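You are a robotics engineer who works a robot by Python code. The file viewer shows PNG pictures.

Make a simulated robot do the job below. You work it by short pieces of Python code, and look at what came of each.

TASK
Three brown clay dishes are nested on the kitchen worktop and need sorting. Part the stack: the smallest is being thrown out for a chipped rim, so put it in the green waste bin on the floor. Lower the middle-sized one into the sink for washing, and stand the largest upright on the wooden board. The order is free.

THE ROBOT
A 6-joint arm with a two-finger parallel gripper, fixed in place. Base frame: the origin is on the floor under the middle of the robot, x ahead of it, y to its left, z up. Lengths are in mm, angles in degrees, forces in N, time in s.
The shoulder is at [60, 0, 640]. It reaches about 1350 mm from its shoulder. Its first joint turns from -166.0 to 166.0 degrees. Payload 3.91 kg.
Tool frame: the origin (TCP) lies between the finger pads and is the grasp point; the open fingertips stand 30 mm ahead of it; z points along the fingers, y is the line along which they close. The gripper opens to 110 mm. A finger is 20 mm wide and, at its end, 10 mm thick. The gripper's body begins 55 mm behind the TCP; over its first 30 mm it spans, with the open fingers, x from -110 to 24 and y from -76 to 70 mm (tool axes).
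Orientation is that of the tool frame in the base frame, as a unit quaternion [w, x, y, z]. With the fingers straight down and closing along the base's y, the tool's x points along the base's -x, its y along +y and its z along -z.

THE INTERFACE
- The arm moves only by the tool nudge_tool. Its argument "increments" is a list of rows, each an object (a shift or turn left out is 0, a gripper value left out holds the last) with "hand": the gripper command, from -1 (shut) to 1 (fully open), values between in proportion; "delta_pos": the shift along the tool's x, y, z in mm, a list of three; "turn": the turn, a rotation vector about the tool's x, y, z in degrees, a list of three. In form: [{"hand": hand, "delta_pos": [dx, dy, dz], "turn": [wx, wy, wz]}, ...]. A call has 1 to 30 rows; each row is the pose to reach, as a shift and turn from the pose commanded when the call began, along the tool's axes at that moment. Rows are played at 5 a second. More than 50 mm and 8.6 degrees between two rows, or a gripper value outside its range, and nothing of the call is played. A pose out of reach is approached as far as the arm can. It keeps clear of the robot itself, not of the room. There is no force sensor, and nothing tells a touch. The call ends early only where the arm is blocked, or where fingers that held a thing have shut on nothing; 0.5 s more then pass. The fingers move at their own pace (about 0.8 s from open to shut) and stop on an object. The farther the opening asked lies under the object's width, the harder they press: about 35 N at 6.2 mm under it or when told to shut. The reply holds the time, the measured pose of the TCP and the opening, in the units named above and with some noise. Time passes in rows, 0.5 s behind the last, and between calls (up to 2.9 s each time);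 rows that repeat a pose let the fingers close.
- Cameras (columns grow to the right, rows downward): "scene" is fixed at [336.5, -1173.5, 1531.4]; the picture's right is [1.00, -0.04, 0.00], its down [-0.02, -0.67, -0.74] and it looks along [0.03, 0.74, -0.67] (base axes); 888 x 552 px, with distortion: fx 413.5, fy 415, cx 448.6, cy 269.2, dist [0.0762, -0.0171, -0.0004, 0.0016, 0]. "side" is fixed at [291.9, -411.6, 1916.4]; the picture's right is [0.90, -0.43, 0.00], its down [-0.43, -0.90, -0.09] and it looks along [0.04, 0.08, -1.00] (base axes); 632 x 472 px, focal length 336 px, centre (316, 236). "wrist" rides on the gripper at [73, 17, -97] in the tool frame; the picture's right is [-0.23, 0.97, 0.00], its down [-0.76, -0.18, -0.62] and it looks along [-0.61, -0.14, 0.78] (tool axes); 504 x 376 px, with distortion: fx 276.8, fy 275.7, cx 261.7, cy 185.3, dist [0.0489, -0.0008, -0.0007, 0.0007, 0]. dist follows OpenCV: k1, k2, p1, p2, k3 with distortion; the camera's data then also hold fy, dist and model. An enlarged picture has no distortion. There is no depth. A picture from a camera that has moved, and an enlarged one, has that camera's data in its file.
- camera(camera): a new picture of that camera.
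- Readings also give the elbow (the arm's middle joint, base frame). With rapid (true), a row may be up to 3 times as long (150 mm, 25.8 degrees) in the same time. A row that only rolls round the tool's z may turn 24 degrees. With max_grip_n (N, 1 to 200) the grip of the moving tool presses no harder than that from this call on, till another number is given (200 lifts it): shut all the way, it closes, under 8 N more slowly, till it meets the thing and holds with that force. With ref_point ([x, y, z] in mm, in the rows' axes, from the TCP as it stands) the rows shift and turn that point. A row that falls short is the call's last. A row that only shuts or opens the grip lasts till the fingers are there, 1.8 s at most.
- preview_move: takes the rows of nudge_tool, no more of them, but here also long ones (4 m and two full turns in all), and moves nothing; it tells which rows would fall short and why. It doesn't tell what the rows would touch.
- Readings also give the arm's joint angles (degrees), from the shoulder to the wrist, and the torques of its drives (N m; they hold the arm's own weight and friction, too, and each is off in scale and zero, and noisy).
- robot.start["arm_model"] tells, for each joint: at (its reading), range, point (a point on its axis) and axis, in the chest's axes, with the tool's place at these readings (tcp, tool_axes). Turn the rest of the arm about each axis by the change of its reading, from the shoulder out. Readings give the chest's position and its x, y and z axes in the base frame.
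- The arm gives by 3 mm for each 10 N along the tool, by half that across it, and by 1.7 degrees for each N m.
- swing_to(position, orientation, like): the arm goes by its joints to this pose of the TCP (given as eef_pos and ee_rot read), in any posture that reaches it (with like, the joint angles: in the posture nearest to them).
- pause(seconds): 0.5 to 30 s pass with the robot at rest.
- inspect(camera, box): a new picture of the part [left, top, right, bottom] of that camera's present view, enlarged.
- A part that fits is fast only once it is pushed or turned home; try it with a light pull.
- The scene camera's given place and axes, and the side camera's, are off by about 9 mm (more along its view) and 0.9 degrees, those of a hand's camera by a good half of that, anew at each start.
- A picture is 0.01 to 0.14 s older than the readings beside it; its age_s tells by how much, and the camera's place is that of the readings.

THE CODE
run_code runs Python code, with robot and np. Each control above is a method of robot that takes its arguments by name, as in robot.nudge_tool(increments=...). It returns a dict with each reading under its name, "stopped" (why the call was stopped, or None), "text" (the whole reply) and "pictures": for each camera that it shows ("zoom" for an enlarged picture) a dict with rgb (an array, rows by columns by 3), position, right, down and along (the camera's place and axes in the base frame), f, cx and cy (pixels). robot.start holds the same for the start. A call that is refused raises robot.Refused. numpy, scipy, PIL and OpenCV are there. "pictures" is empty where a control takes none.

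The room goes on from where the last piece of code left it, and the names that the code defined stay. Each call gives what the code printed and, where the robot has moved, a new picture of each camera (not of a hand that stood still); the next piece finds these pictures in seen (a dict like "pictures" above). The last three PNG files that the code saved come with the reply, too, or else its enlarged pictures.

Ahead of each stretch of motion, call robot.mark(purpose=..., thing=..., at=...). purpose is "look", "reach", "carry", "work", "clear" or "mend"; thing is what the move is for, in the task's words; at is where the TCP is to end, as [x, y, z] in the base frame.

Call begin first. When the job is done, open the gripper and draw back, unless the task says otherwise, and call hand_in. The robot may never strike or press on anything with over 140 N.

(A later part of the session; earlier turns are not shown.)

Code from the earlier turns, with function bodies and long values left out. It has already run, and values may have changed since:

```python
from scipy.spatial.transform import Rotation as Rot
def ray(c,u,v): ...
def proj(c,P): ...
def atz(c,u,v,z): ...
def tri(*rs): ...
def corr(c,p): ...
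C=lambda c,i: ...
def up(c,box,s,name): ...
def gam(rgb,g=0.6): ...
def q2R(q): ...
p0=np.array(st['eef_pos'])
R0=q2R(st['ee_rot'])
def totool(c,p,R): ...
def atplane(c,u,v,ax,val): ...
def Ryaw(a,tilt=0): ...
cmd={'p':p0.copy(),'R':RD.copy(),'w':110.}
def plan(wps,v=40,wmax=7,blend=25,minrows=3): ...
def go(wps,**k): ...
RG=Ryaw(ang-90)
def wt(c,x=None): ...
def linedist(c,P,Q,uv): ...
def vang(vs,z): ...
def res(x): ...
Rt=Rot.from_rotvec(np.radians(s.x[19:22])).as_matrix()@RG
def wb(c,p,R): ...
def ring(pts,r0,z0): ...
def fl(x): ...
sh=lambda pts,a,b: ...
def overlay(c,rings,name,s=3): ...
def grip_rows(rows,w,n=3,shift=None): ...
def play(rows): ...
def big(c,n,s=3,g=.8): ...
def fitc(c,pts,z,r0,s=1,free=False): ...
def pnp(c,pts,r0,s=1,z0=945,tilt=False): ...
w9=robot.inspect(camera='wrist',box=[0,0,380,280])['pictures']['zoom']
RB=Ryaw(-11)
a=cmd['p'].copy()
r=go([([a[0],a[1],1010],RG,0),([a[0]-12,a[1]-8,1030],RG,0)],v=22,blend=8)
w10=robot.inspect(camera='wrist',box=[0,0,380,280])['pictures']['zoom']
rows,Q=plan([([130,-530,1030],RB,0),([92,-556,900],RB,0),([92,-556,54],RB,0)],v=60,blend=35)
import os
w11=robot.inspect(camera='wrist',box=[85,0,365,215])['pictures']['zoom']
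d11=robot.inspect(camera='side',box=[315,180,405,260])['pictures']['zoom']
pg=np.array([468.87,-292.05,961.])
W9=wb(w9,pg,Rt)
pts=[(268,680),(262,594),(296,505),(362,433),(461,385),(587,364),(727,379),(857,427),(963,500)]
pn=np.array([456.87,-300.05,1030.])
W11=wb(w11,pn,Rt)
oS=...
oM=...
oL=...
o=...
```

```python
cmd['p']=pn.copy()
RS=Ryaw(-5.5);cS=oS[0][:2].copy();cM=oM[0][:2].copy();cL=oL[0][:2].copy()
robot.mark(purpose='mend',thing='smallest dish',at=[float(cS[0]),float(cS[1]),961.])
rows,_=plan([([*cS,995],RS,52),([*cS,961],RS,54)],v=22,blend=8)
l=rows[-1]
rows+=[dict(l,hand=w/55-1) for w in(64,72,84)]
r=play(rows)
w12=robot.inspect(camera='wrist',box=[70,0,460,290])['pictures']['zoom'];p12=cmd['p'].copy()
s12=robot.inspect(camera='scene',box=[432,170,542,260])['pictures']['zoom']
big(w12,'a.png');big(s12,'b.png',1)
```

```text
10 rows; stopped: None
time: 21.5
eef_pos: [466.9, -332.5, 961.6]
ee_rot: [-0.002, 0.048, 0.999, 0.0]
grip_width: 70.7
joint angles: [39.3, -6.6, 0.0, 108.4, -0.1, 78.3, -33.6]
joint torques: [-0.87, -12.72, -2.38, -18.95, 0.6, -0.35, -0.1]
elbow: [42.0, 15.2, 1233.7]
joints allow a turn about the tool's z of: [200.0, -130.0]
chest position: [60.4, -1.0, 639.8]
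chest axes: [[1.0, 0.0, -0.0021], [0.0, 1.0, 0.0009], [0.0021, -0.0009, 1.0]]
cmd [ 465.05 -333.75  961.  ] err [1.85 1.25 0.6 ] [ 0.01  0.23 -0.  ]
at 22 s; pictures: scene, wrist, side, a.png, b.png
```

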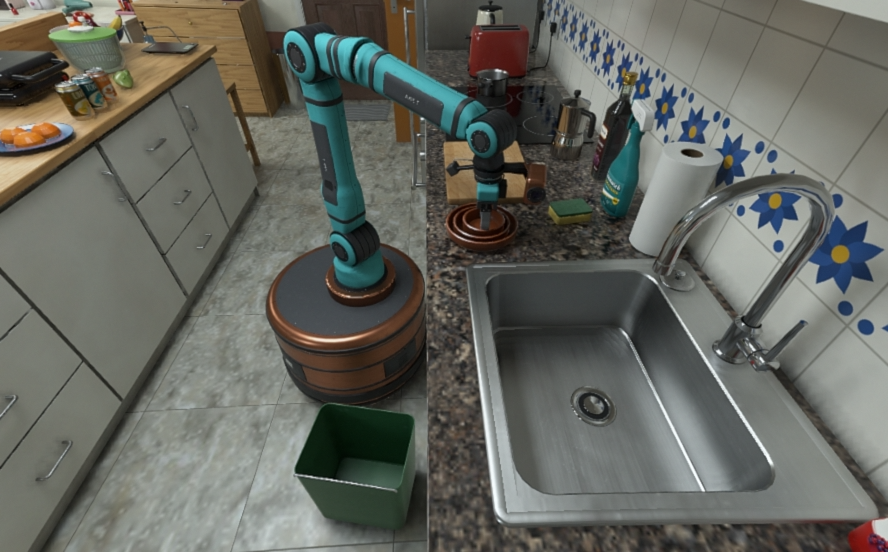

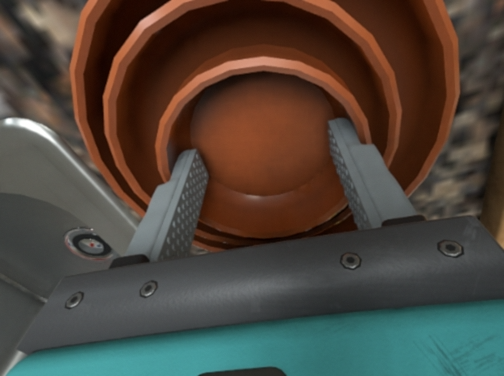

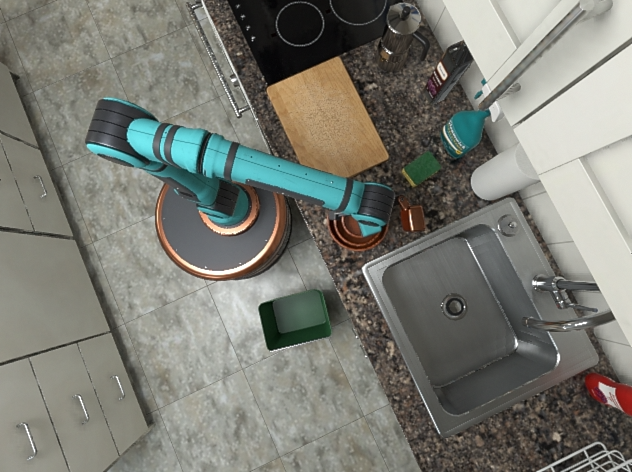

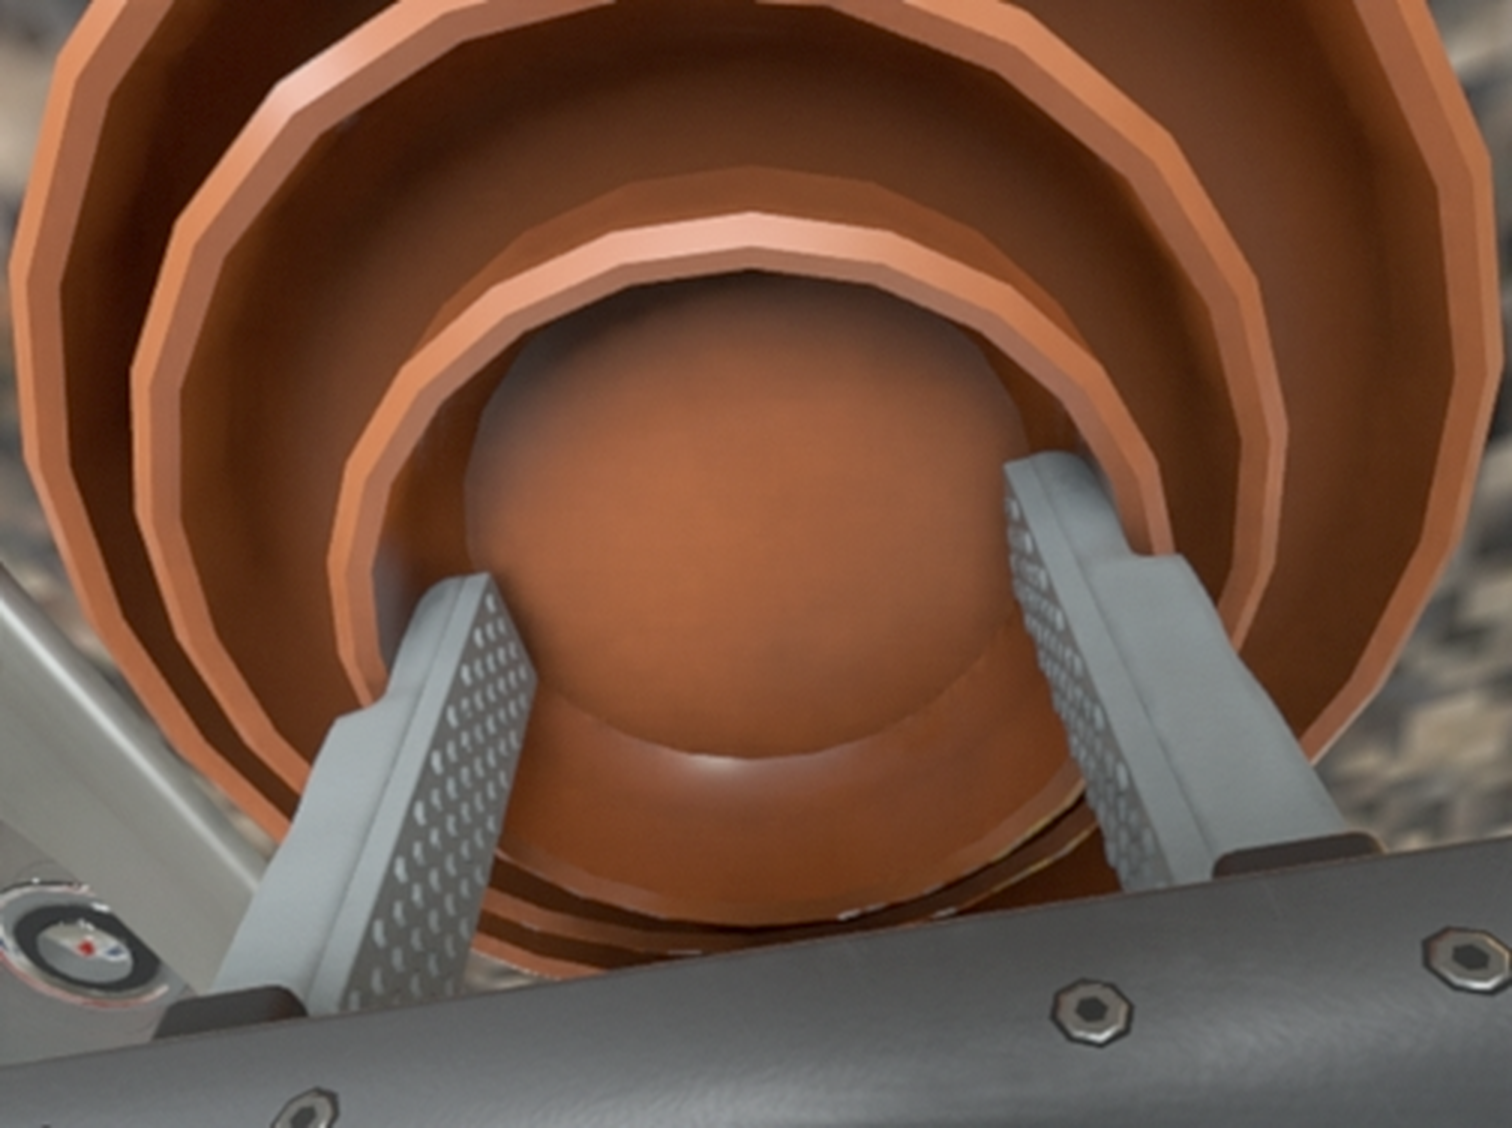

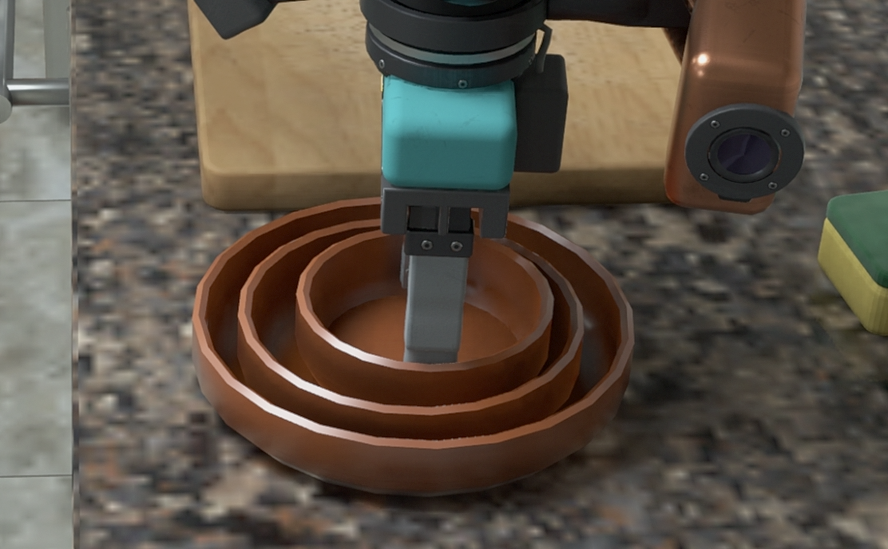

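```python
def hold(wps,**k):
    w=cmd['w'];rows,_=plan([(p,R,w) for p,R in wps],**k)
    r=robot.nudge_tool(increments=[{a:b for a,b in x.items() if a!='hand'} for x in rows])
    cmd.update(p=np.array(wps[-1][0],float),R=wps[-1][1].copy())
    print(len(rows),'rows; stopped:',r['stopped']);print(r['text'])
    print('cmd',cmd['p'],'err',np.array(r['eef_pos'])-cmd['p'],np.degrees(Rot.from_matrix(q2R(r['ee_rot'])@cmd['R'].T).as_rotvec()))
    return r
robot.mark(purpose='carry',thing='smallest dish',at=[90,-562,54])
r=hold([([*cS,981],RS)],v=10)
w13=robot.inspect(camera='wrist',box=[70,0,460,290])['pictures']['zoom']
s13=robot.inspect(camera='scene',box=[432,170,542,260])['pictures']['zoom']
big(w13,'a.png');big(s13,'b.png',1)
```

```text
5 rows; stopped: None
time: 24.0
eef_pos: [464.6, -331.9, 982.6]
ee_rot: [-0.002, 0.048, 0.999, 0.001]
grip_width: 70.7
joint angles: [39.4, -6.8, 0.0, 106.5, 0.0, 80.5, -33.8]
joint torques: [-1.32, -12.42, -1.25, -18.86, 0.34, -0.23, -0.1]
elbow: [40.6, 16.2, 1234.0]
joints allow a turn about the tool's z of: [200.0, -130.0]
chest position: [60.5, -1.0, 639.8]
chest axes: [[1.0, 0.0, -0.0021], [0.0, 1.0, 0.001], [0.0021, -0.001, 1.0]]
cmd [ 465.05 -333.75  981.  ] err [-0.45  1.85  1.6 ] [ 0.13  0.22 -0.  ]
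at 25 s; pictures: scene, wrist, side, a.png, b.png
```

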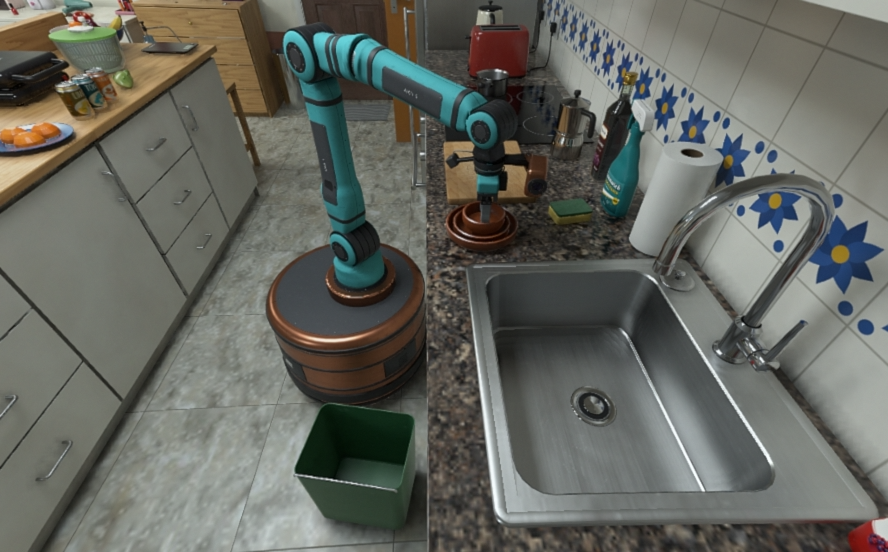

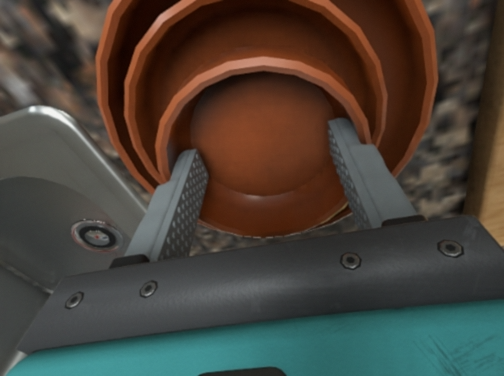

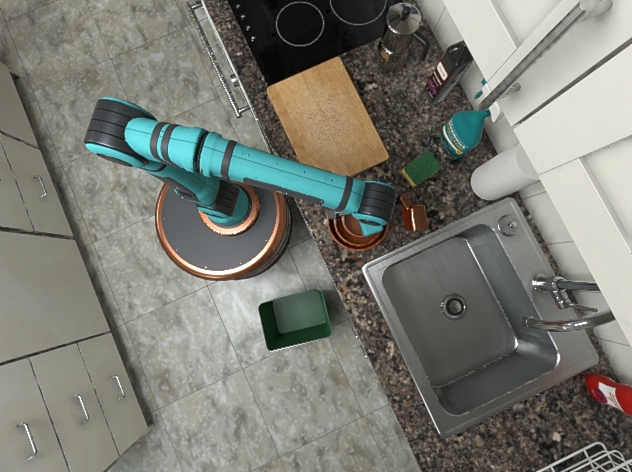

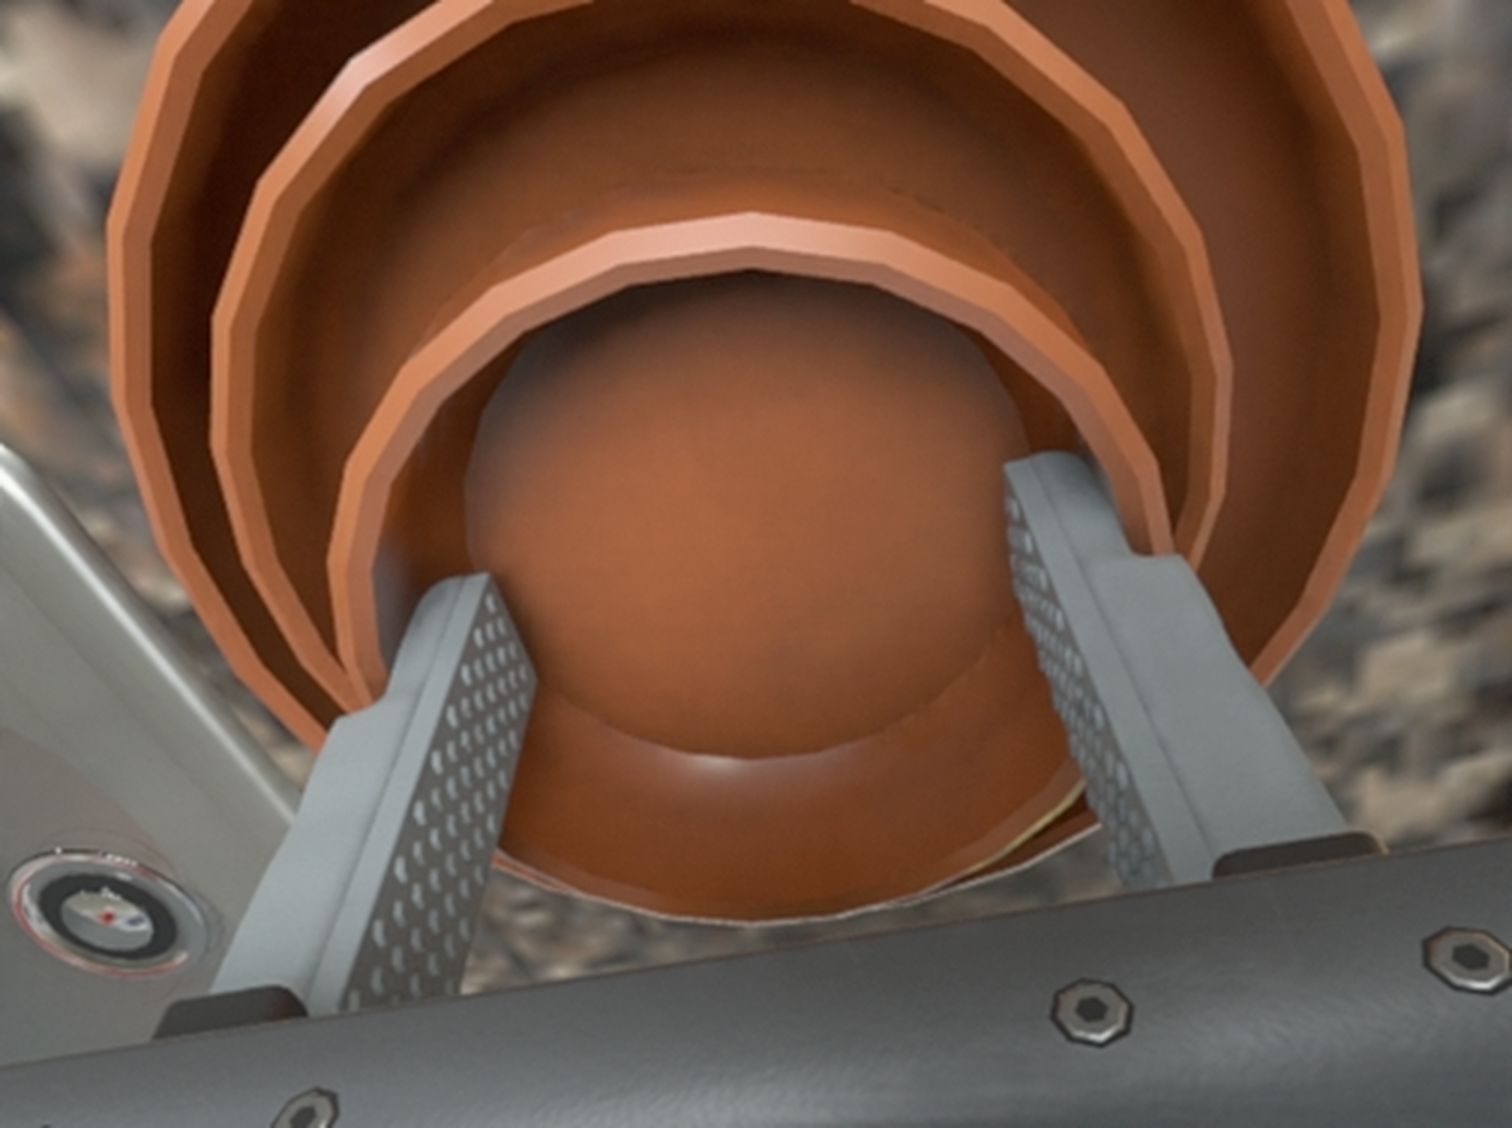

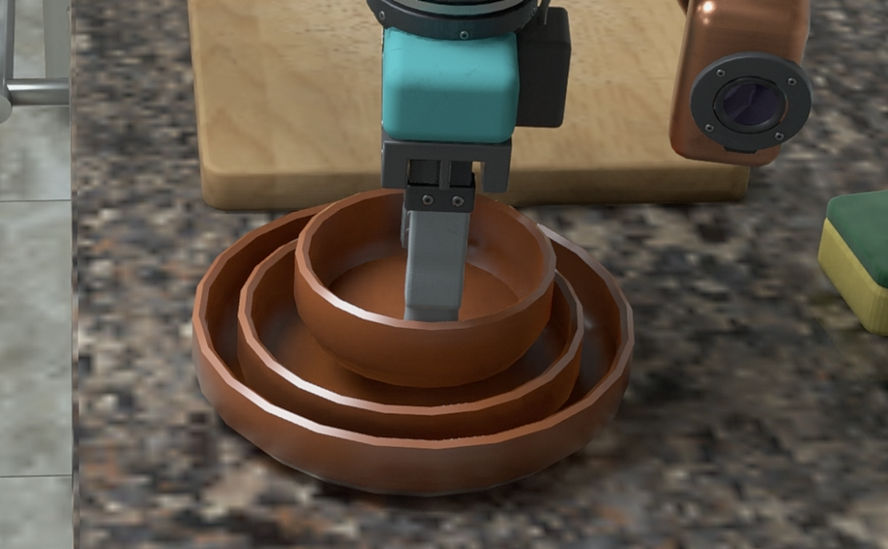

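```python
r=hold([([*cS,1035],RS),([150,-520,1025],RB),([91,-559.5,900],RB),([91,-559.5,410],RB)],v=45,blend=25)
r14=r
a14=robot.inspect(camera='scene',box=[240,320,460,540])['pictures']['zoom']
b14=robot.inspect(camera='side',box=[225,265,355,385])['pictures']['zoom']
```

```text
27 rows; stopped: None
time: 32.5
eef_pos: [90.4, -558.3, 410.0]
ee_rot: [-0.002, 0.095, 0.996, 0.001]
grip_width: 70.7
joint angles: [86.9, 31.0, 0.0, 131.1, -0.6, 17.8, -75.5]
joint torques: [-0.91, -29.73, -2.94, -7.9, 0.5, -0.39, -0.24]
elbow: [79.1, -344.8, 1122.5]
joints allow a turn about the tool's z of: [250.0, -90.0]
chest position: [60.8, -3.0, 639.9]
chest axes: [[1.0, 0.0, -0.0012], [0.0, 1.0, 0.0037], [0.0012, -0.0037, 1.0]]
cmd [  91.  -559.5  410. ] err [-0.6  1.2  0. ] [0.14 0.22 0.1 ]
at 33 s; pictures: scene, wrist, side, 063_zoom.png, 064_zoom.png
```

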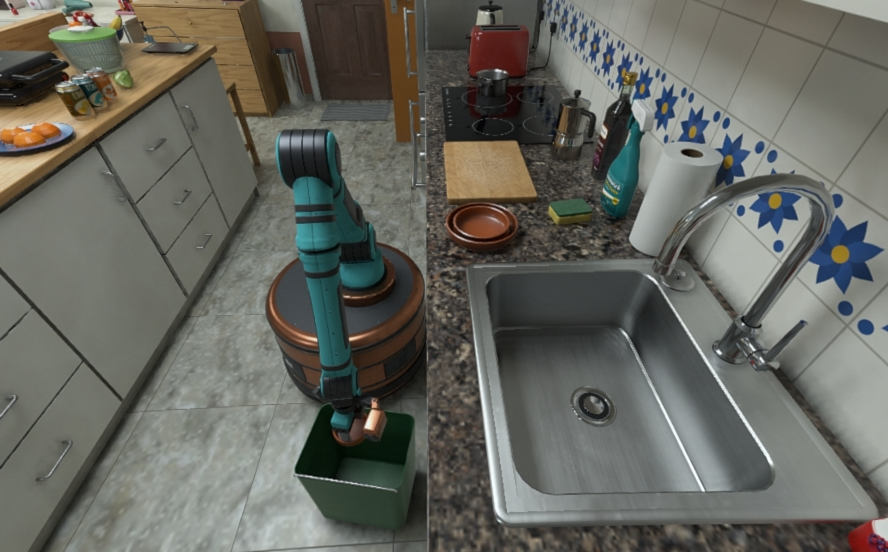

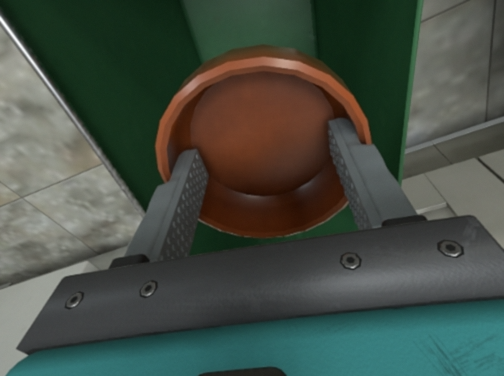

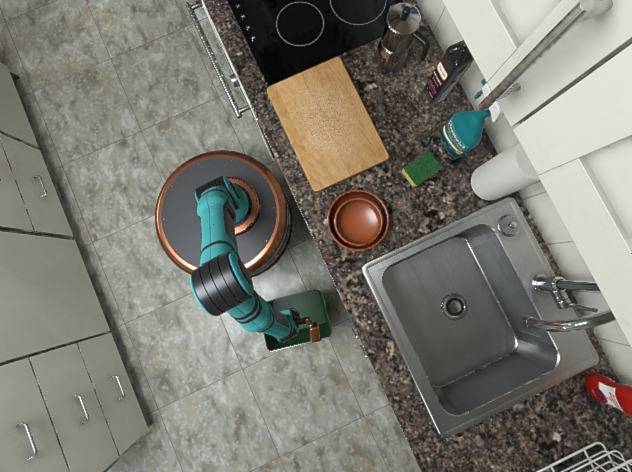

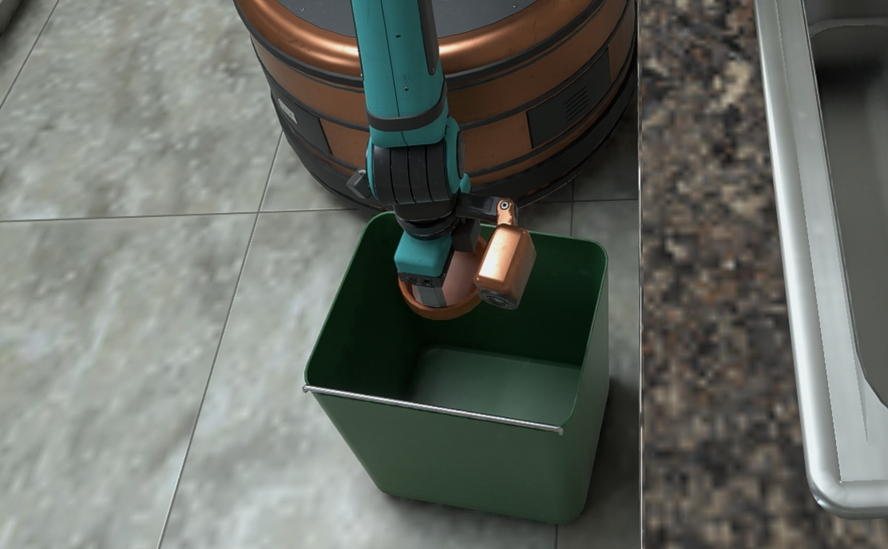

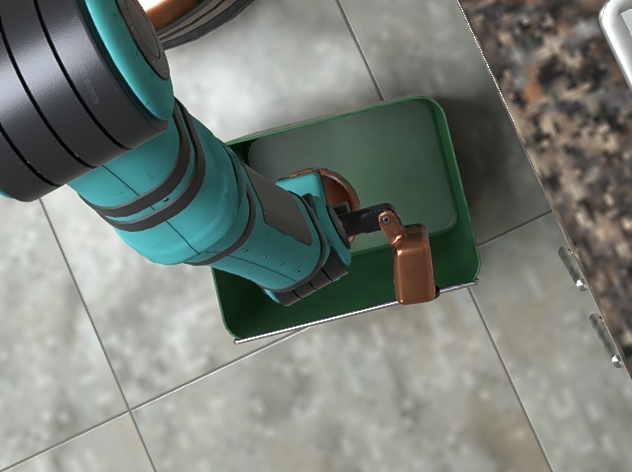

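```python
p14=np.array(r14['eef_pos']);R14=q2R(r14['ee_rot'])
W14=wb(seen['wrist'],p14,R14)
T=lambda P:(P-p14)@R14
print('bolt tri',T(tri(ray(C(a14,0),505,205),ray(C(b14,1),386,219))[0]),'start',(np.array([108.6,-676.6,1288.6])-p0)@R0)
for uv in[(421,10),(402,180),(12,25),(150,220)]:print('rim wrist',T(atz(W14,*uv,322)))
for uv in[(312,5),(317,50),(186,10),(202,58)]:print('floor wrist',T(atz(W14,*uv,5)))
for P in[(-30,-437),(272,-495),(230,-716),(-71,-657)]:print('top',T(np.array([*P,322])))
for P in[(-11.3,-462.3),(251.9,-514.5),(217.2,-698.9),(-46.1,-645.4)]:print('bottom',T(np.array([*P,5])))
print('box',[T(atz(C(b14,1),u,v,z)) for u,v,z in[(439,293,505),(433,300,535),(398,303,535),(428,228,540)]])
rows,Q=plan([([91,-559.5,54],RB,84)],v=35)
print(len(rows),robot.preview_move(increments=rows))
```

```text
bolt tri [ -84.12   -3.56 -137.48] start [ -85.01   -1.49 -144.87]
rim wrist [ 34.75 100.86  88.31]
rim wrist [-91.06 100.41  87.78]
rim wrist [  81.21 -131.3    88.13]
rim wrist [ -85.02 -132.39   87.43]
floor wrist [  9.88  80.1  405.17]
floor wrist [-53.82  81.18 404.91]
floor wrist [  48.27 -108.66  405.03]
floor wrist [ -20.65 -109.91  404.74]
top [140.79  96.21  88.74]
top [-166.72   96.35   87.46]
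top [-167.26 -128.61   87.1 ]
top [ 139.46 -127.57   88.38]
bottom [116.32  74.39 405.61]
bottom [-152.     72.89  404.49]
bottom [-152.78 -114.75  404.18]
bottom [ 115.88 -111.99  405.31]
box [array([-117.03,  -95.48,  -95.64]), array([-110.45,  -94.73, -125.61]), array([ -75.33,  -89.22, -125.46]), array([-122.67,  -23.43, -130.55])]
14 {'stopped': None, 'text': 'every row is in reach', 'every row is in reach': '', 'pictures': {}}
at 35 s; pictures: scene, wrist, side
```

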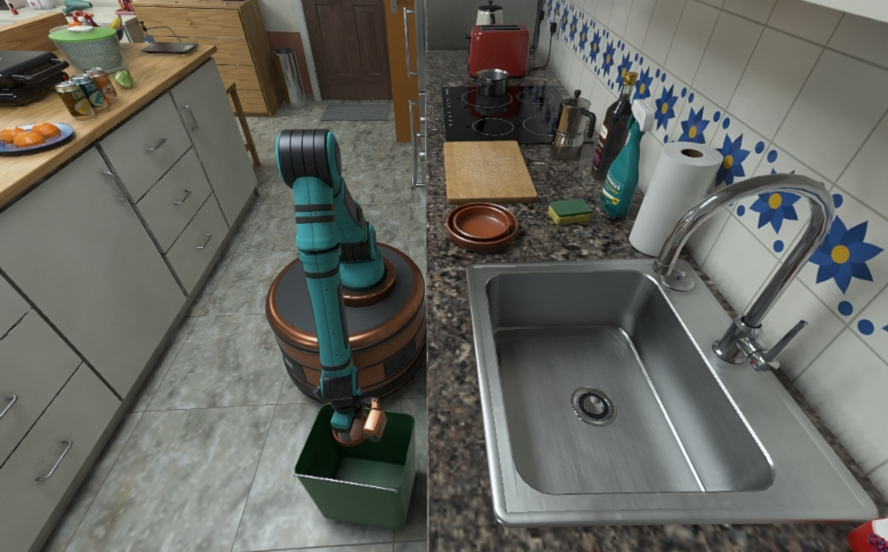

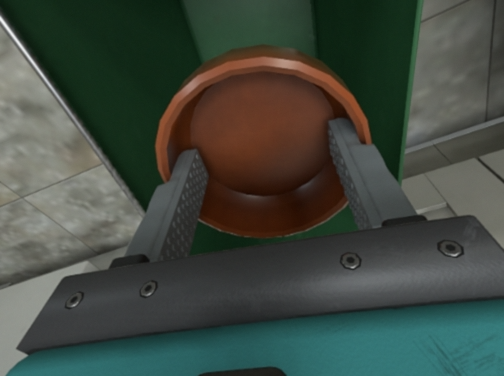

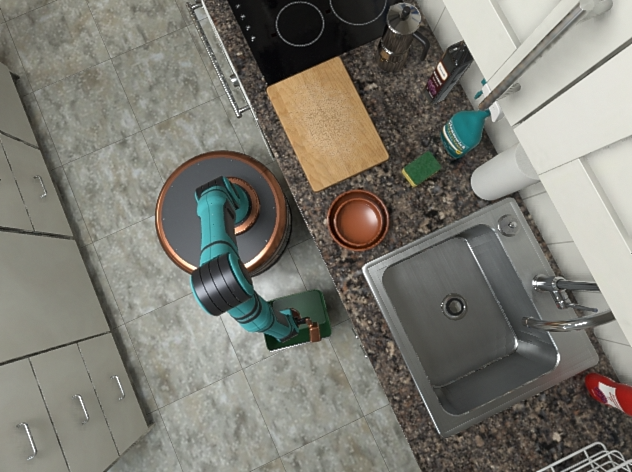

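```python
RB2=Rot.from_euler('y',-0.17,degrees=True).as_matrix()@RB
robot.mark(purpose='carry',thing='smallest dish',at=[92,-558,51])
r=hold([([92,-558,51],RB2)],v=34)
r15=r
a15=robot.inspect(camera='scene',box=[240,320,460,540])['pictures']['zoom']
b15=robot.inspect(camera='side',box=[225,265,355,385])['pictures']['zoom']
```

```text
14 rows; stopped: None
time: 39.0
eef_pos: [90.0, -557.4, 52.5]
ee_rot: [0.002, 0.094, 0.996, -0.001]
grip_width: 70.7
joint angles: [86.9, 69.0, 0.0, 117.2, -1.9, -6.7, -74.2]
joint torques: [-0.79, -39.01, -1.34, -2.46, 0.34, -0.44, -0.21]
elbow: [89.8, -569.7, 808.1]
joints allow a turn about the tool's z of: [250.0, -100.0]
chest position: [61.1, -3.4, 639.2]
chest axes: [[1.0, 0.0, -0.0012], [0.0, 1.0, 0.0048], [0.0012, -0.0048, 1.0]]
cmd [  92. -558.   51.] err [-2.   0.6  1.5] [-0.14 -0.05  0.22]
at 40 s; pictures: scene, wrist, side, 069_zoom.png, 070_zoom.png
```

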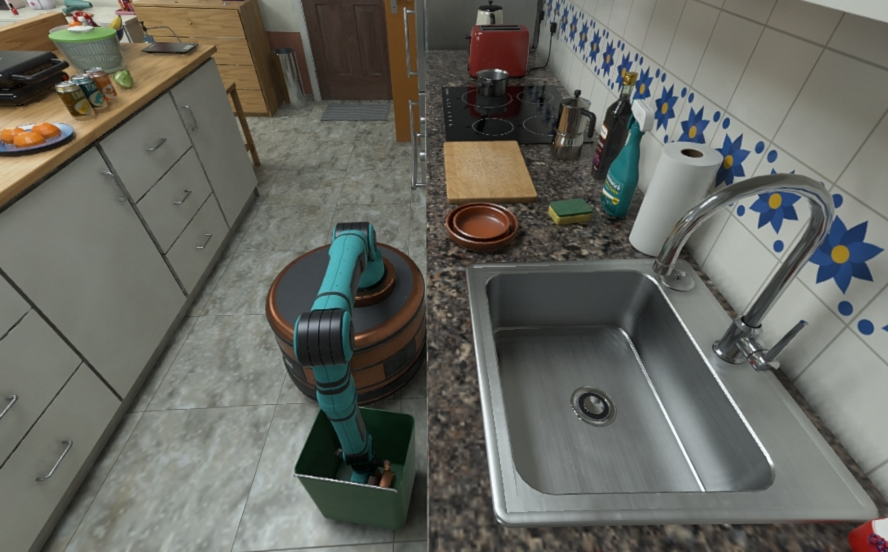

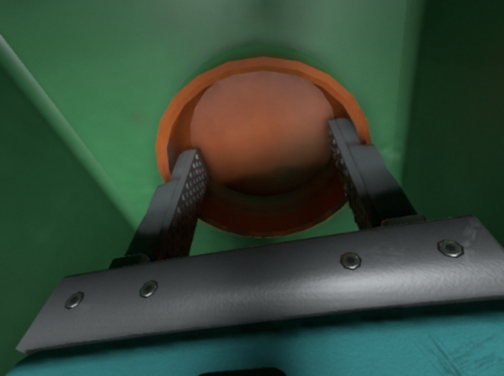

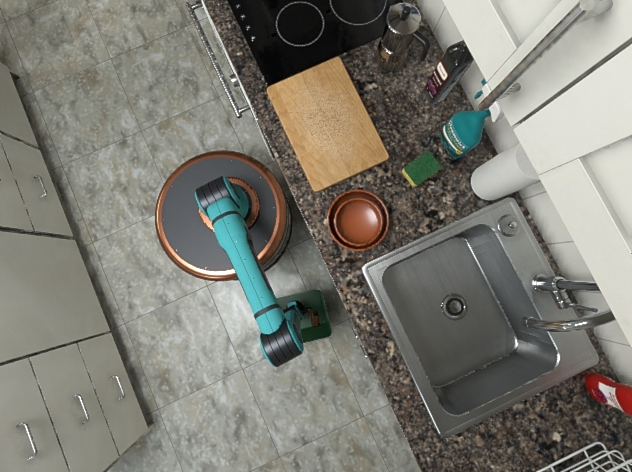

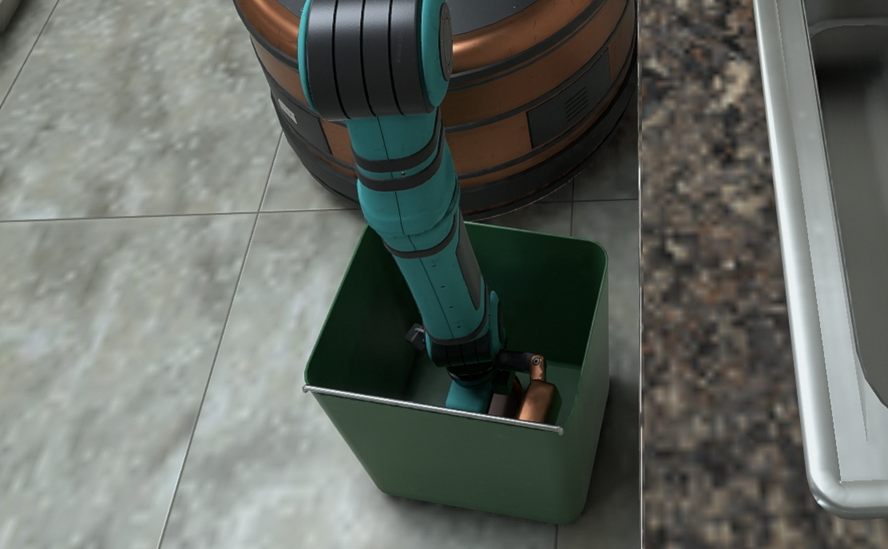

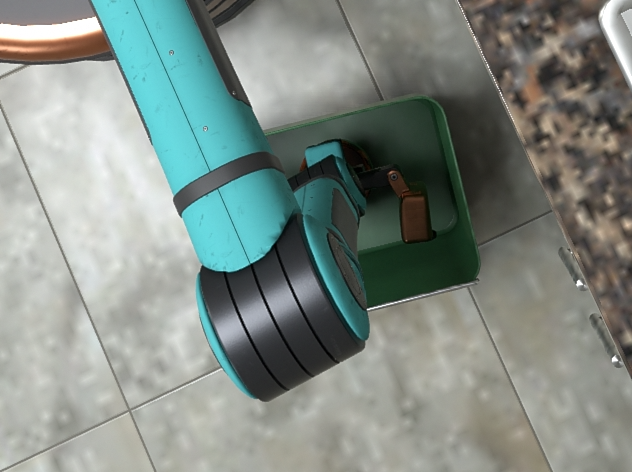

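```python
robot.mark(purpose='clear',thing='smallest dish',at=[92,-558,420])
h=54/55-1
pre=[dict(delta_pos=[0,0,2.],turn=[0,0,0]),dict(hand=66/55-1,delta_pos=[0,0,2.],turn=[0,0,0]),dict(hand=h,delta_pos=[0,0,2.],turn=[0,0,0])]
cmd['w']=54
rows,_=plan([([92,-558,420],RB2,54)],v=44)
r=play(pre+rows)
d16=robot.inspect(camera='side',box=[315,180,405,260])['pictures']['zoom']
s16=robot.inspect(camera='scene',box=[432,185,532,265])['pictures']['zoom']
big(d16,'a.png',2);big(s16,'b.png',1)
```

```text
15 rows; stopped: None
time: 43.9
eef_pos: [90.8, -555.8, 419.5]
ee_rot: [0.001, 0.094, 0.996, -0.001]
grip_width: 53.7
joint angles: [86.9, 29.8, 0.0, 131.6, 0.4, 18.4, -76.4]
joint torques: [-0.93, -30.01, -2.51, -9.0, 0.29, -0.06, -0.13]
elbow: [78.4, -335.5, 1134.3]
joints allow a turn about the tool's z of: [250.0, -90.0]
chest position: [60.8, -2.0, 639.0]
chest axes: [[1.0, 0.0, -0.0011], [0.0, 1.0, 0.0034], [0.0011, -0.0034, 1.0]]
cmd [  92. -558.  420.] err [-1.2  2.2 -0.5] [-0.13  0.07  0.22]
at 44 s; pictures: scene, wrist, side, a.png, b.png
```

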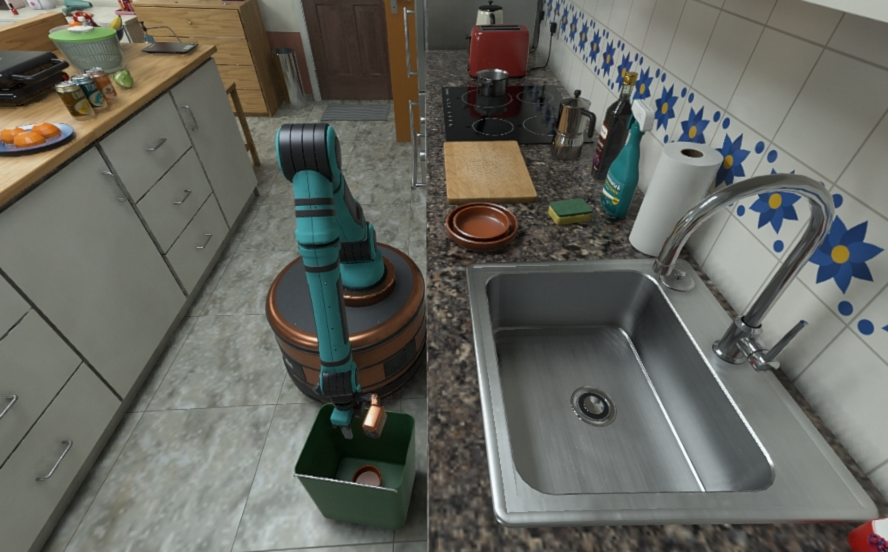

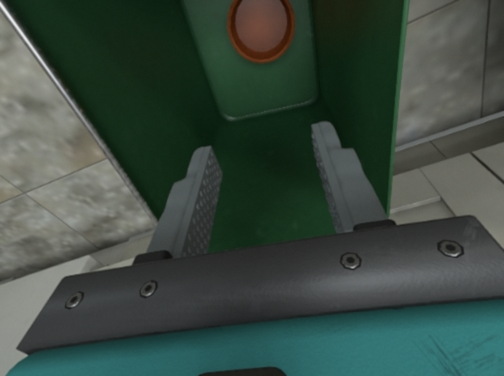

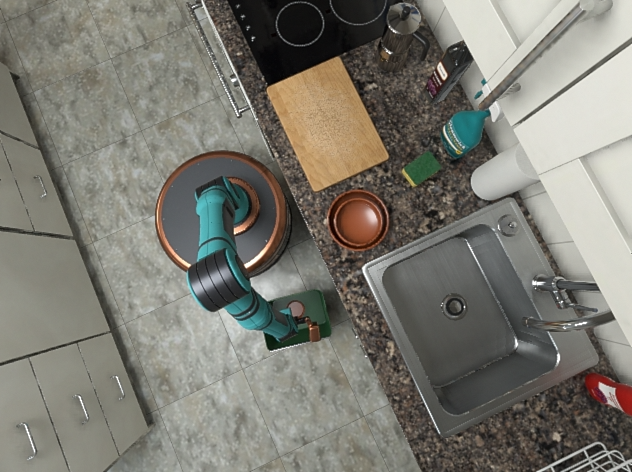

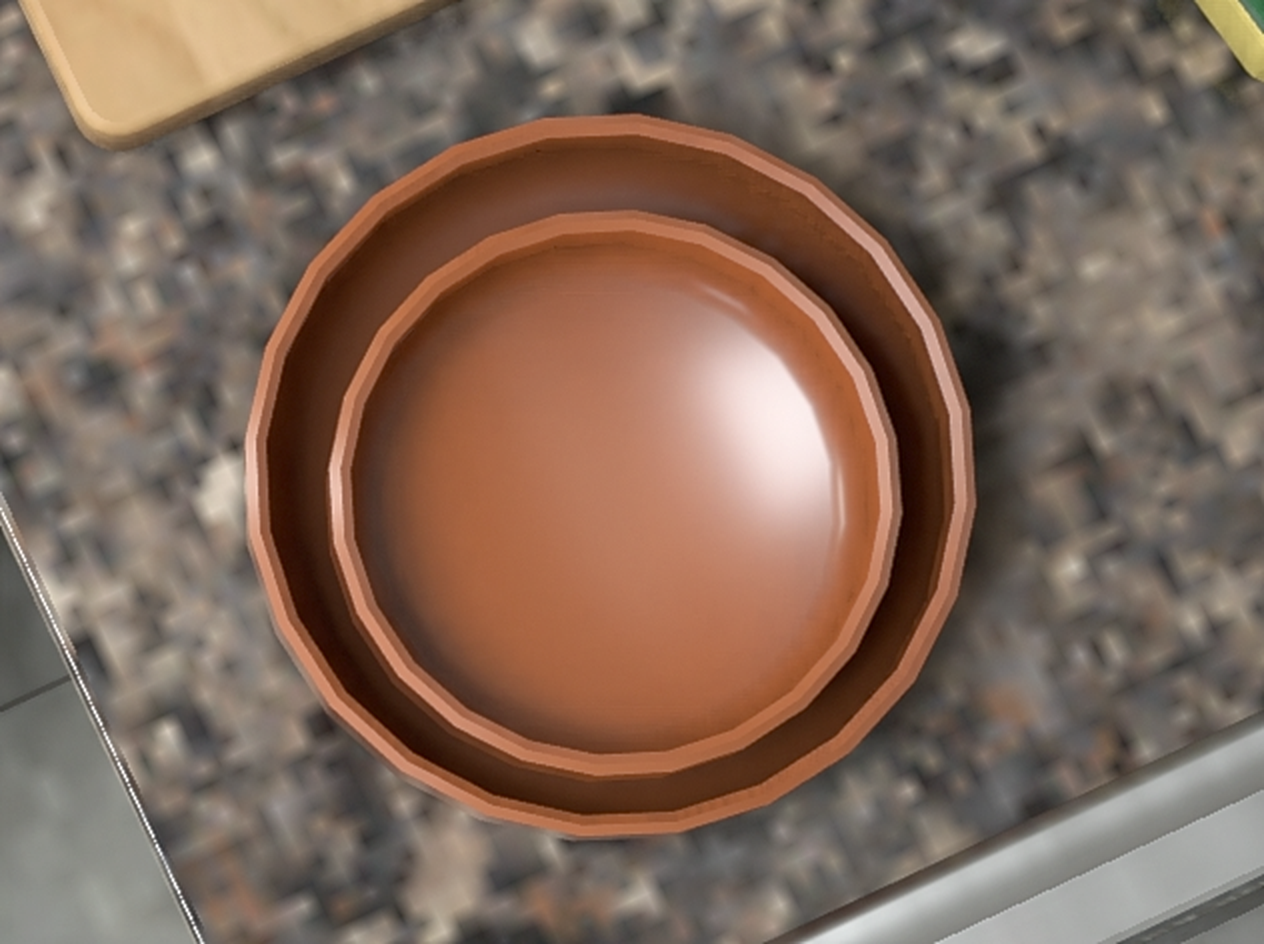

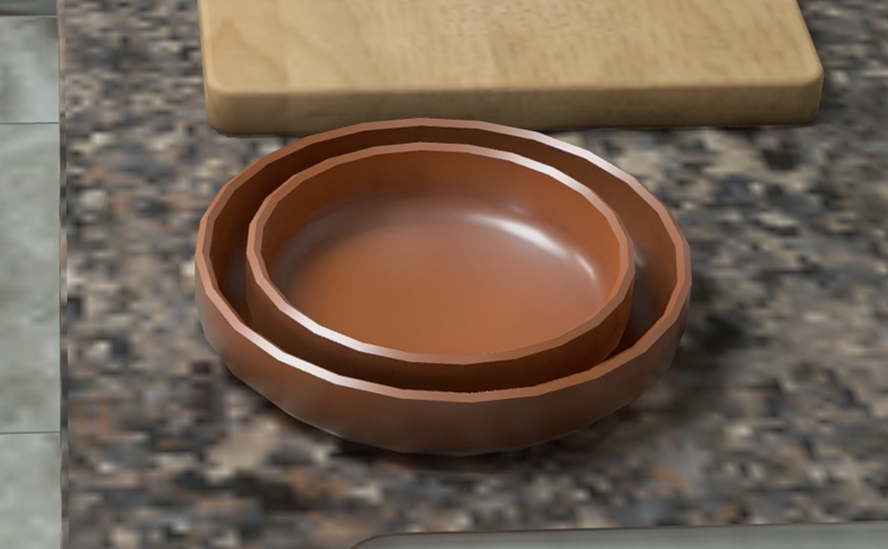

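```python
RM=Ryaw(15.6);cM=np.array([459.3,-337.6])
robot.mark(purpose='reach',thing='middle-sized dish',at=[459.3,-337.6,956])
r=go([([92,-558,900],RB,70),([150,-520,1030],RB,78),([*cM,1035],RM,90),([*cM,985],RM,90),([*cM,956],RM,90)],v=44,blend=22)
r17=r
w17=robot.inspect(camera='wrist',box=[40,0,504,340])['pictures']['zoom']
big(w17,'a.png')
```

```text
28 rows; stopped: None
time: 49.8
eef_pos: [460.0, -337.4, 957.6]
ee_rot: [-0.001, -0.137, 0.991, -0.001]
grip_width: 89.0
joint angles: [40.1, -6.8, 0.0, 108.8, 0.0, 77.8, -55.8]
joint torques: [-1.04, -13.08, -2.82, -18.41, 0.63, -0.29, -0.4]
elbow: [39.8, 15.8, 1234.9]
joints allow a turn about the tool's z of: [220.0, -110.0]
chest position: [60.2, -0.7, 638.9]
chest axes: [[1.0, 0.0001, -0.0021], [-0.0001, 1.0, 0.001], [0.0021, -0.001, 1.0]]
err [0.7 0.2 1.6] [-0.13  0.1   0.14]
at 50 s; pictures: scene, wrist, side, a.png
```

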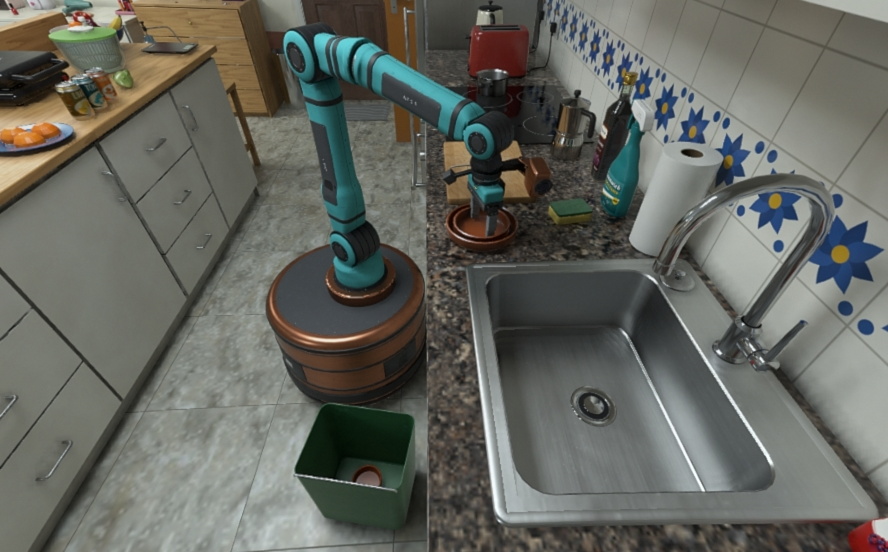

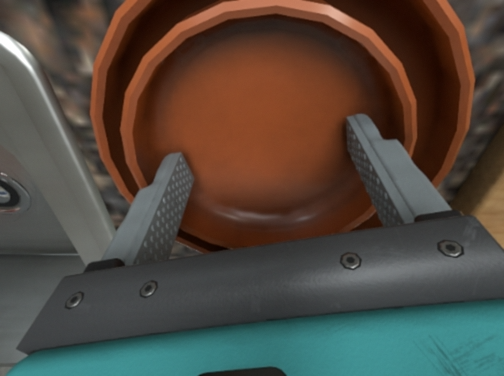

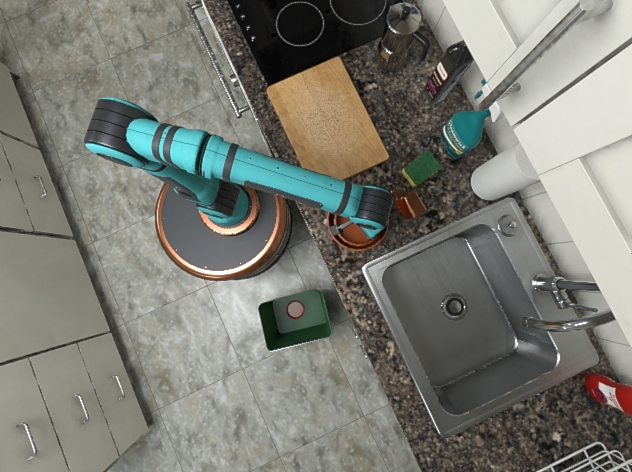

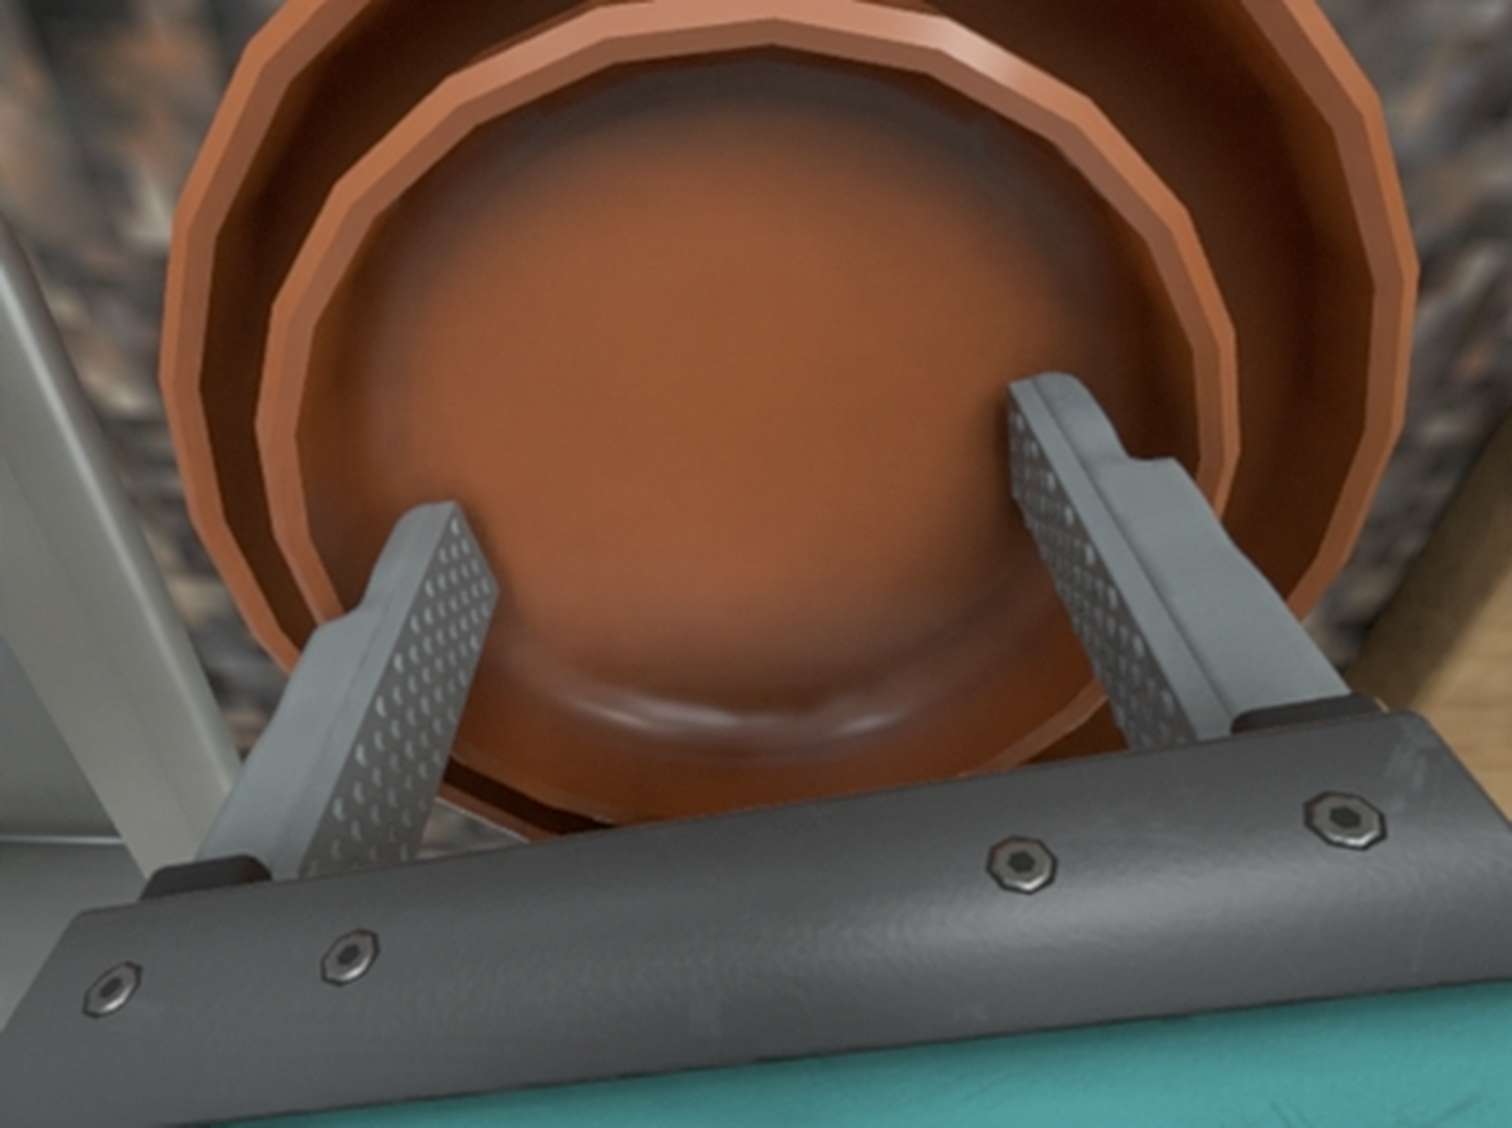

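```python
R17=q2R(r17['ee_rot']);W17=wb(w17,cmd['p'],R17)
oM=pnp(W17,[(274,540),(256,430),(274,303),(334,183),(446,78),(948,18),(1092,98),(1188,208),(1235,333),(1241,451)],70.49,3,944)
oL=pnp(W17,[(193,522),(159,378),(174,209),(245,48),(1378,97),(1419,268),(1405,428),(1355,556),(252,637)],90.46,3,939)
tM=(oM[0][:3]-cmd['p'])@R17
print(oM,tM,oL)
if np.abs(tM[:2]).max()<6:
    d=[float(tM[0]),float(tM[1]),0.]
    r=play([dict(hand=w/55-1,delta_pos=d,turn=[0,0,0]) for w in(100,110,110)])
    w18=robot.inspect(camera='wrist',box=[40,0,504,340])['pictures']['zoom']
```

```text
(array([ 458.27, -335.65,  943.3 ,    0.75]), np.float64(0.96)) [ 0.44  2.18 12.69] (array([ 459.96, -330.46,  938.31,    0.02]), np.float64(1.98))
3 rows; stopped: None
time: 55.3
eef_pos: [459.6, -335.0, 958.0]
ee_rot: [-0.001, -0.137, 0.991, -0.001]
grip_width: 101.9
joint angles: [40.1, -7.0, 0.0, 109.1, 0.0, 77.9, -55.7]
joint torques: [-2.6, -9.88, -1.57, -17.9, 0.32, -0.03, -0.29]
elbow: [37.8, 16.8, 1233.2]
joints allow a turn about the tool's z of: [220.0, -110.0]
chest position: [60.1, -0.7, 639.0]
chest axes: [[1.0, 0.0, -0.0021], [0.0, 1.0, 0.001], [0.0021, -0.001, 1.0]]
cmd [ 458.29 -335.62  956.  ] err [1.31 0.62 2.  ] [-0.13  0.1   0.14]
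at 56 s; pictures: scene, wrist, side, 080_zoom.png
```

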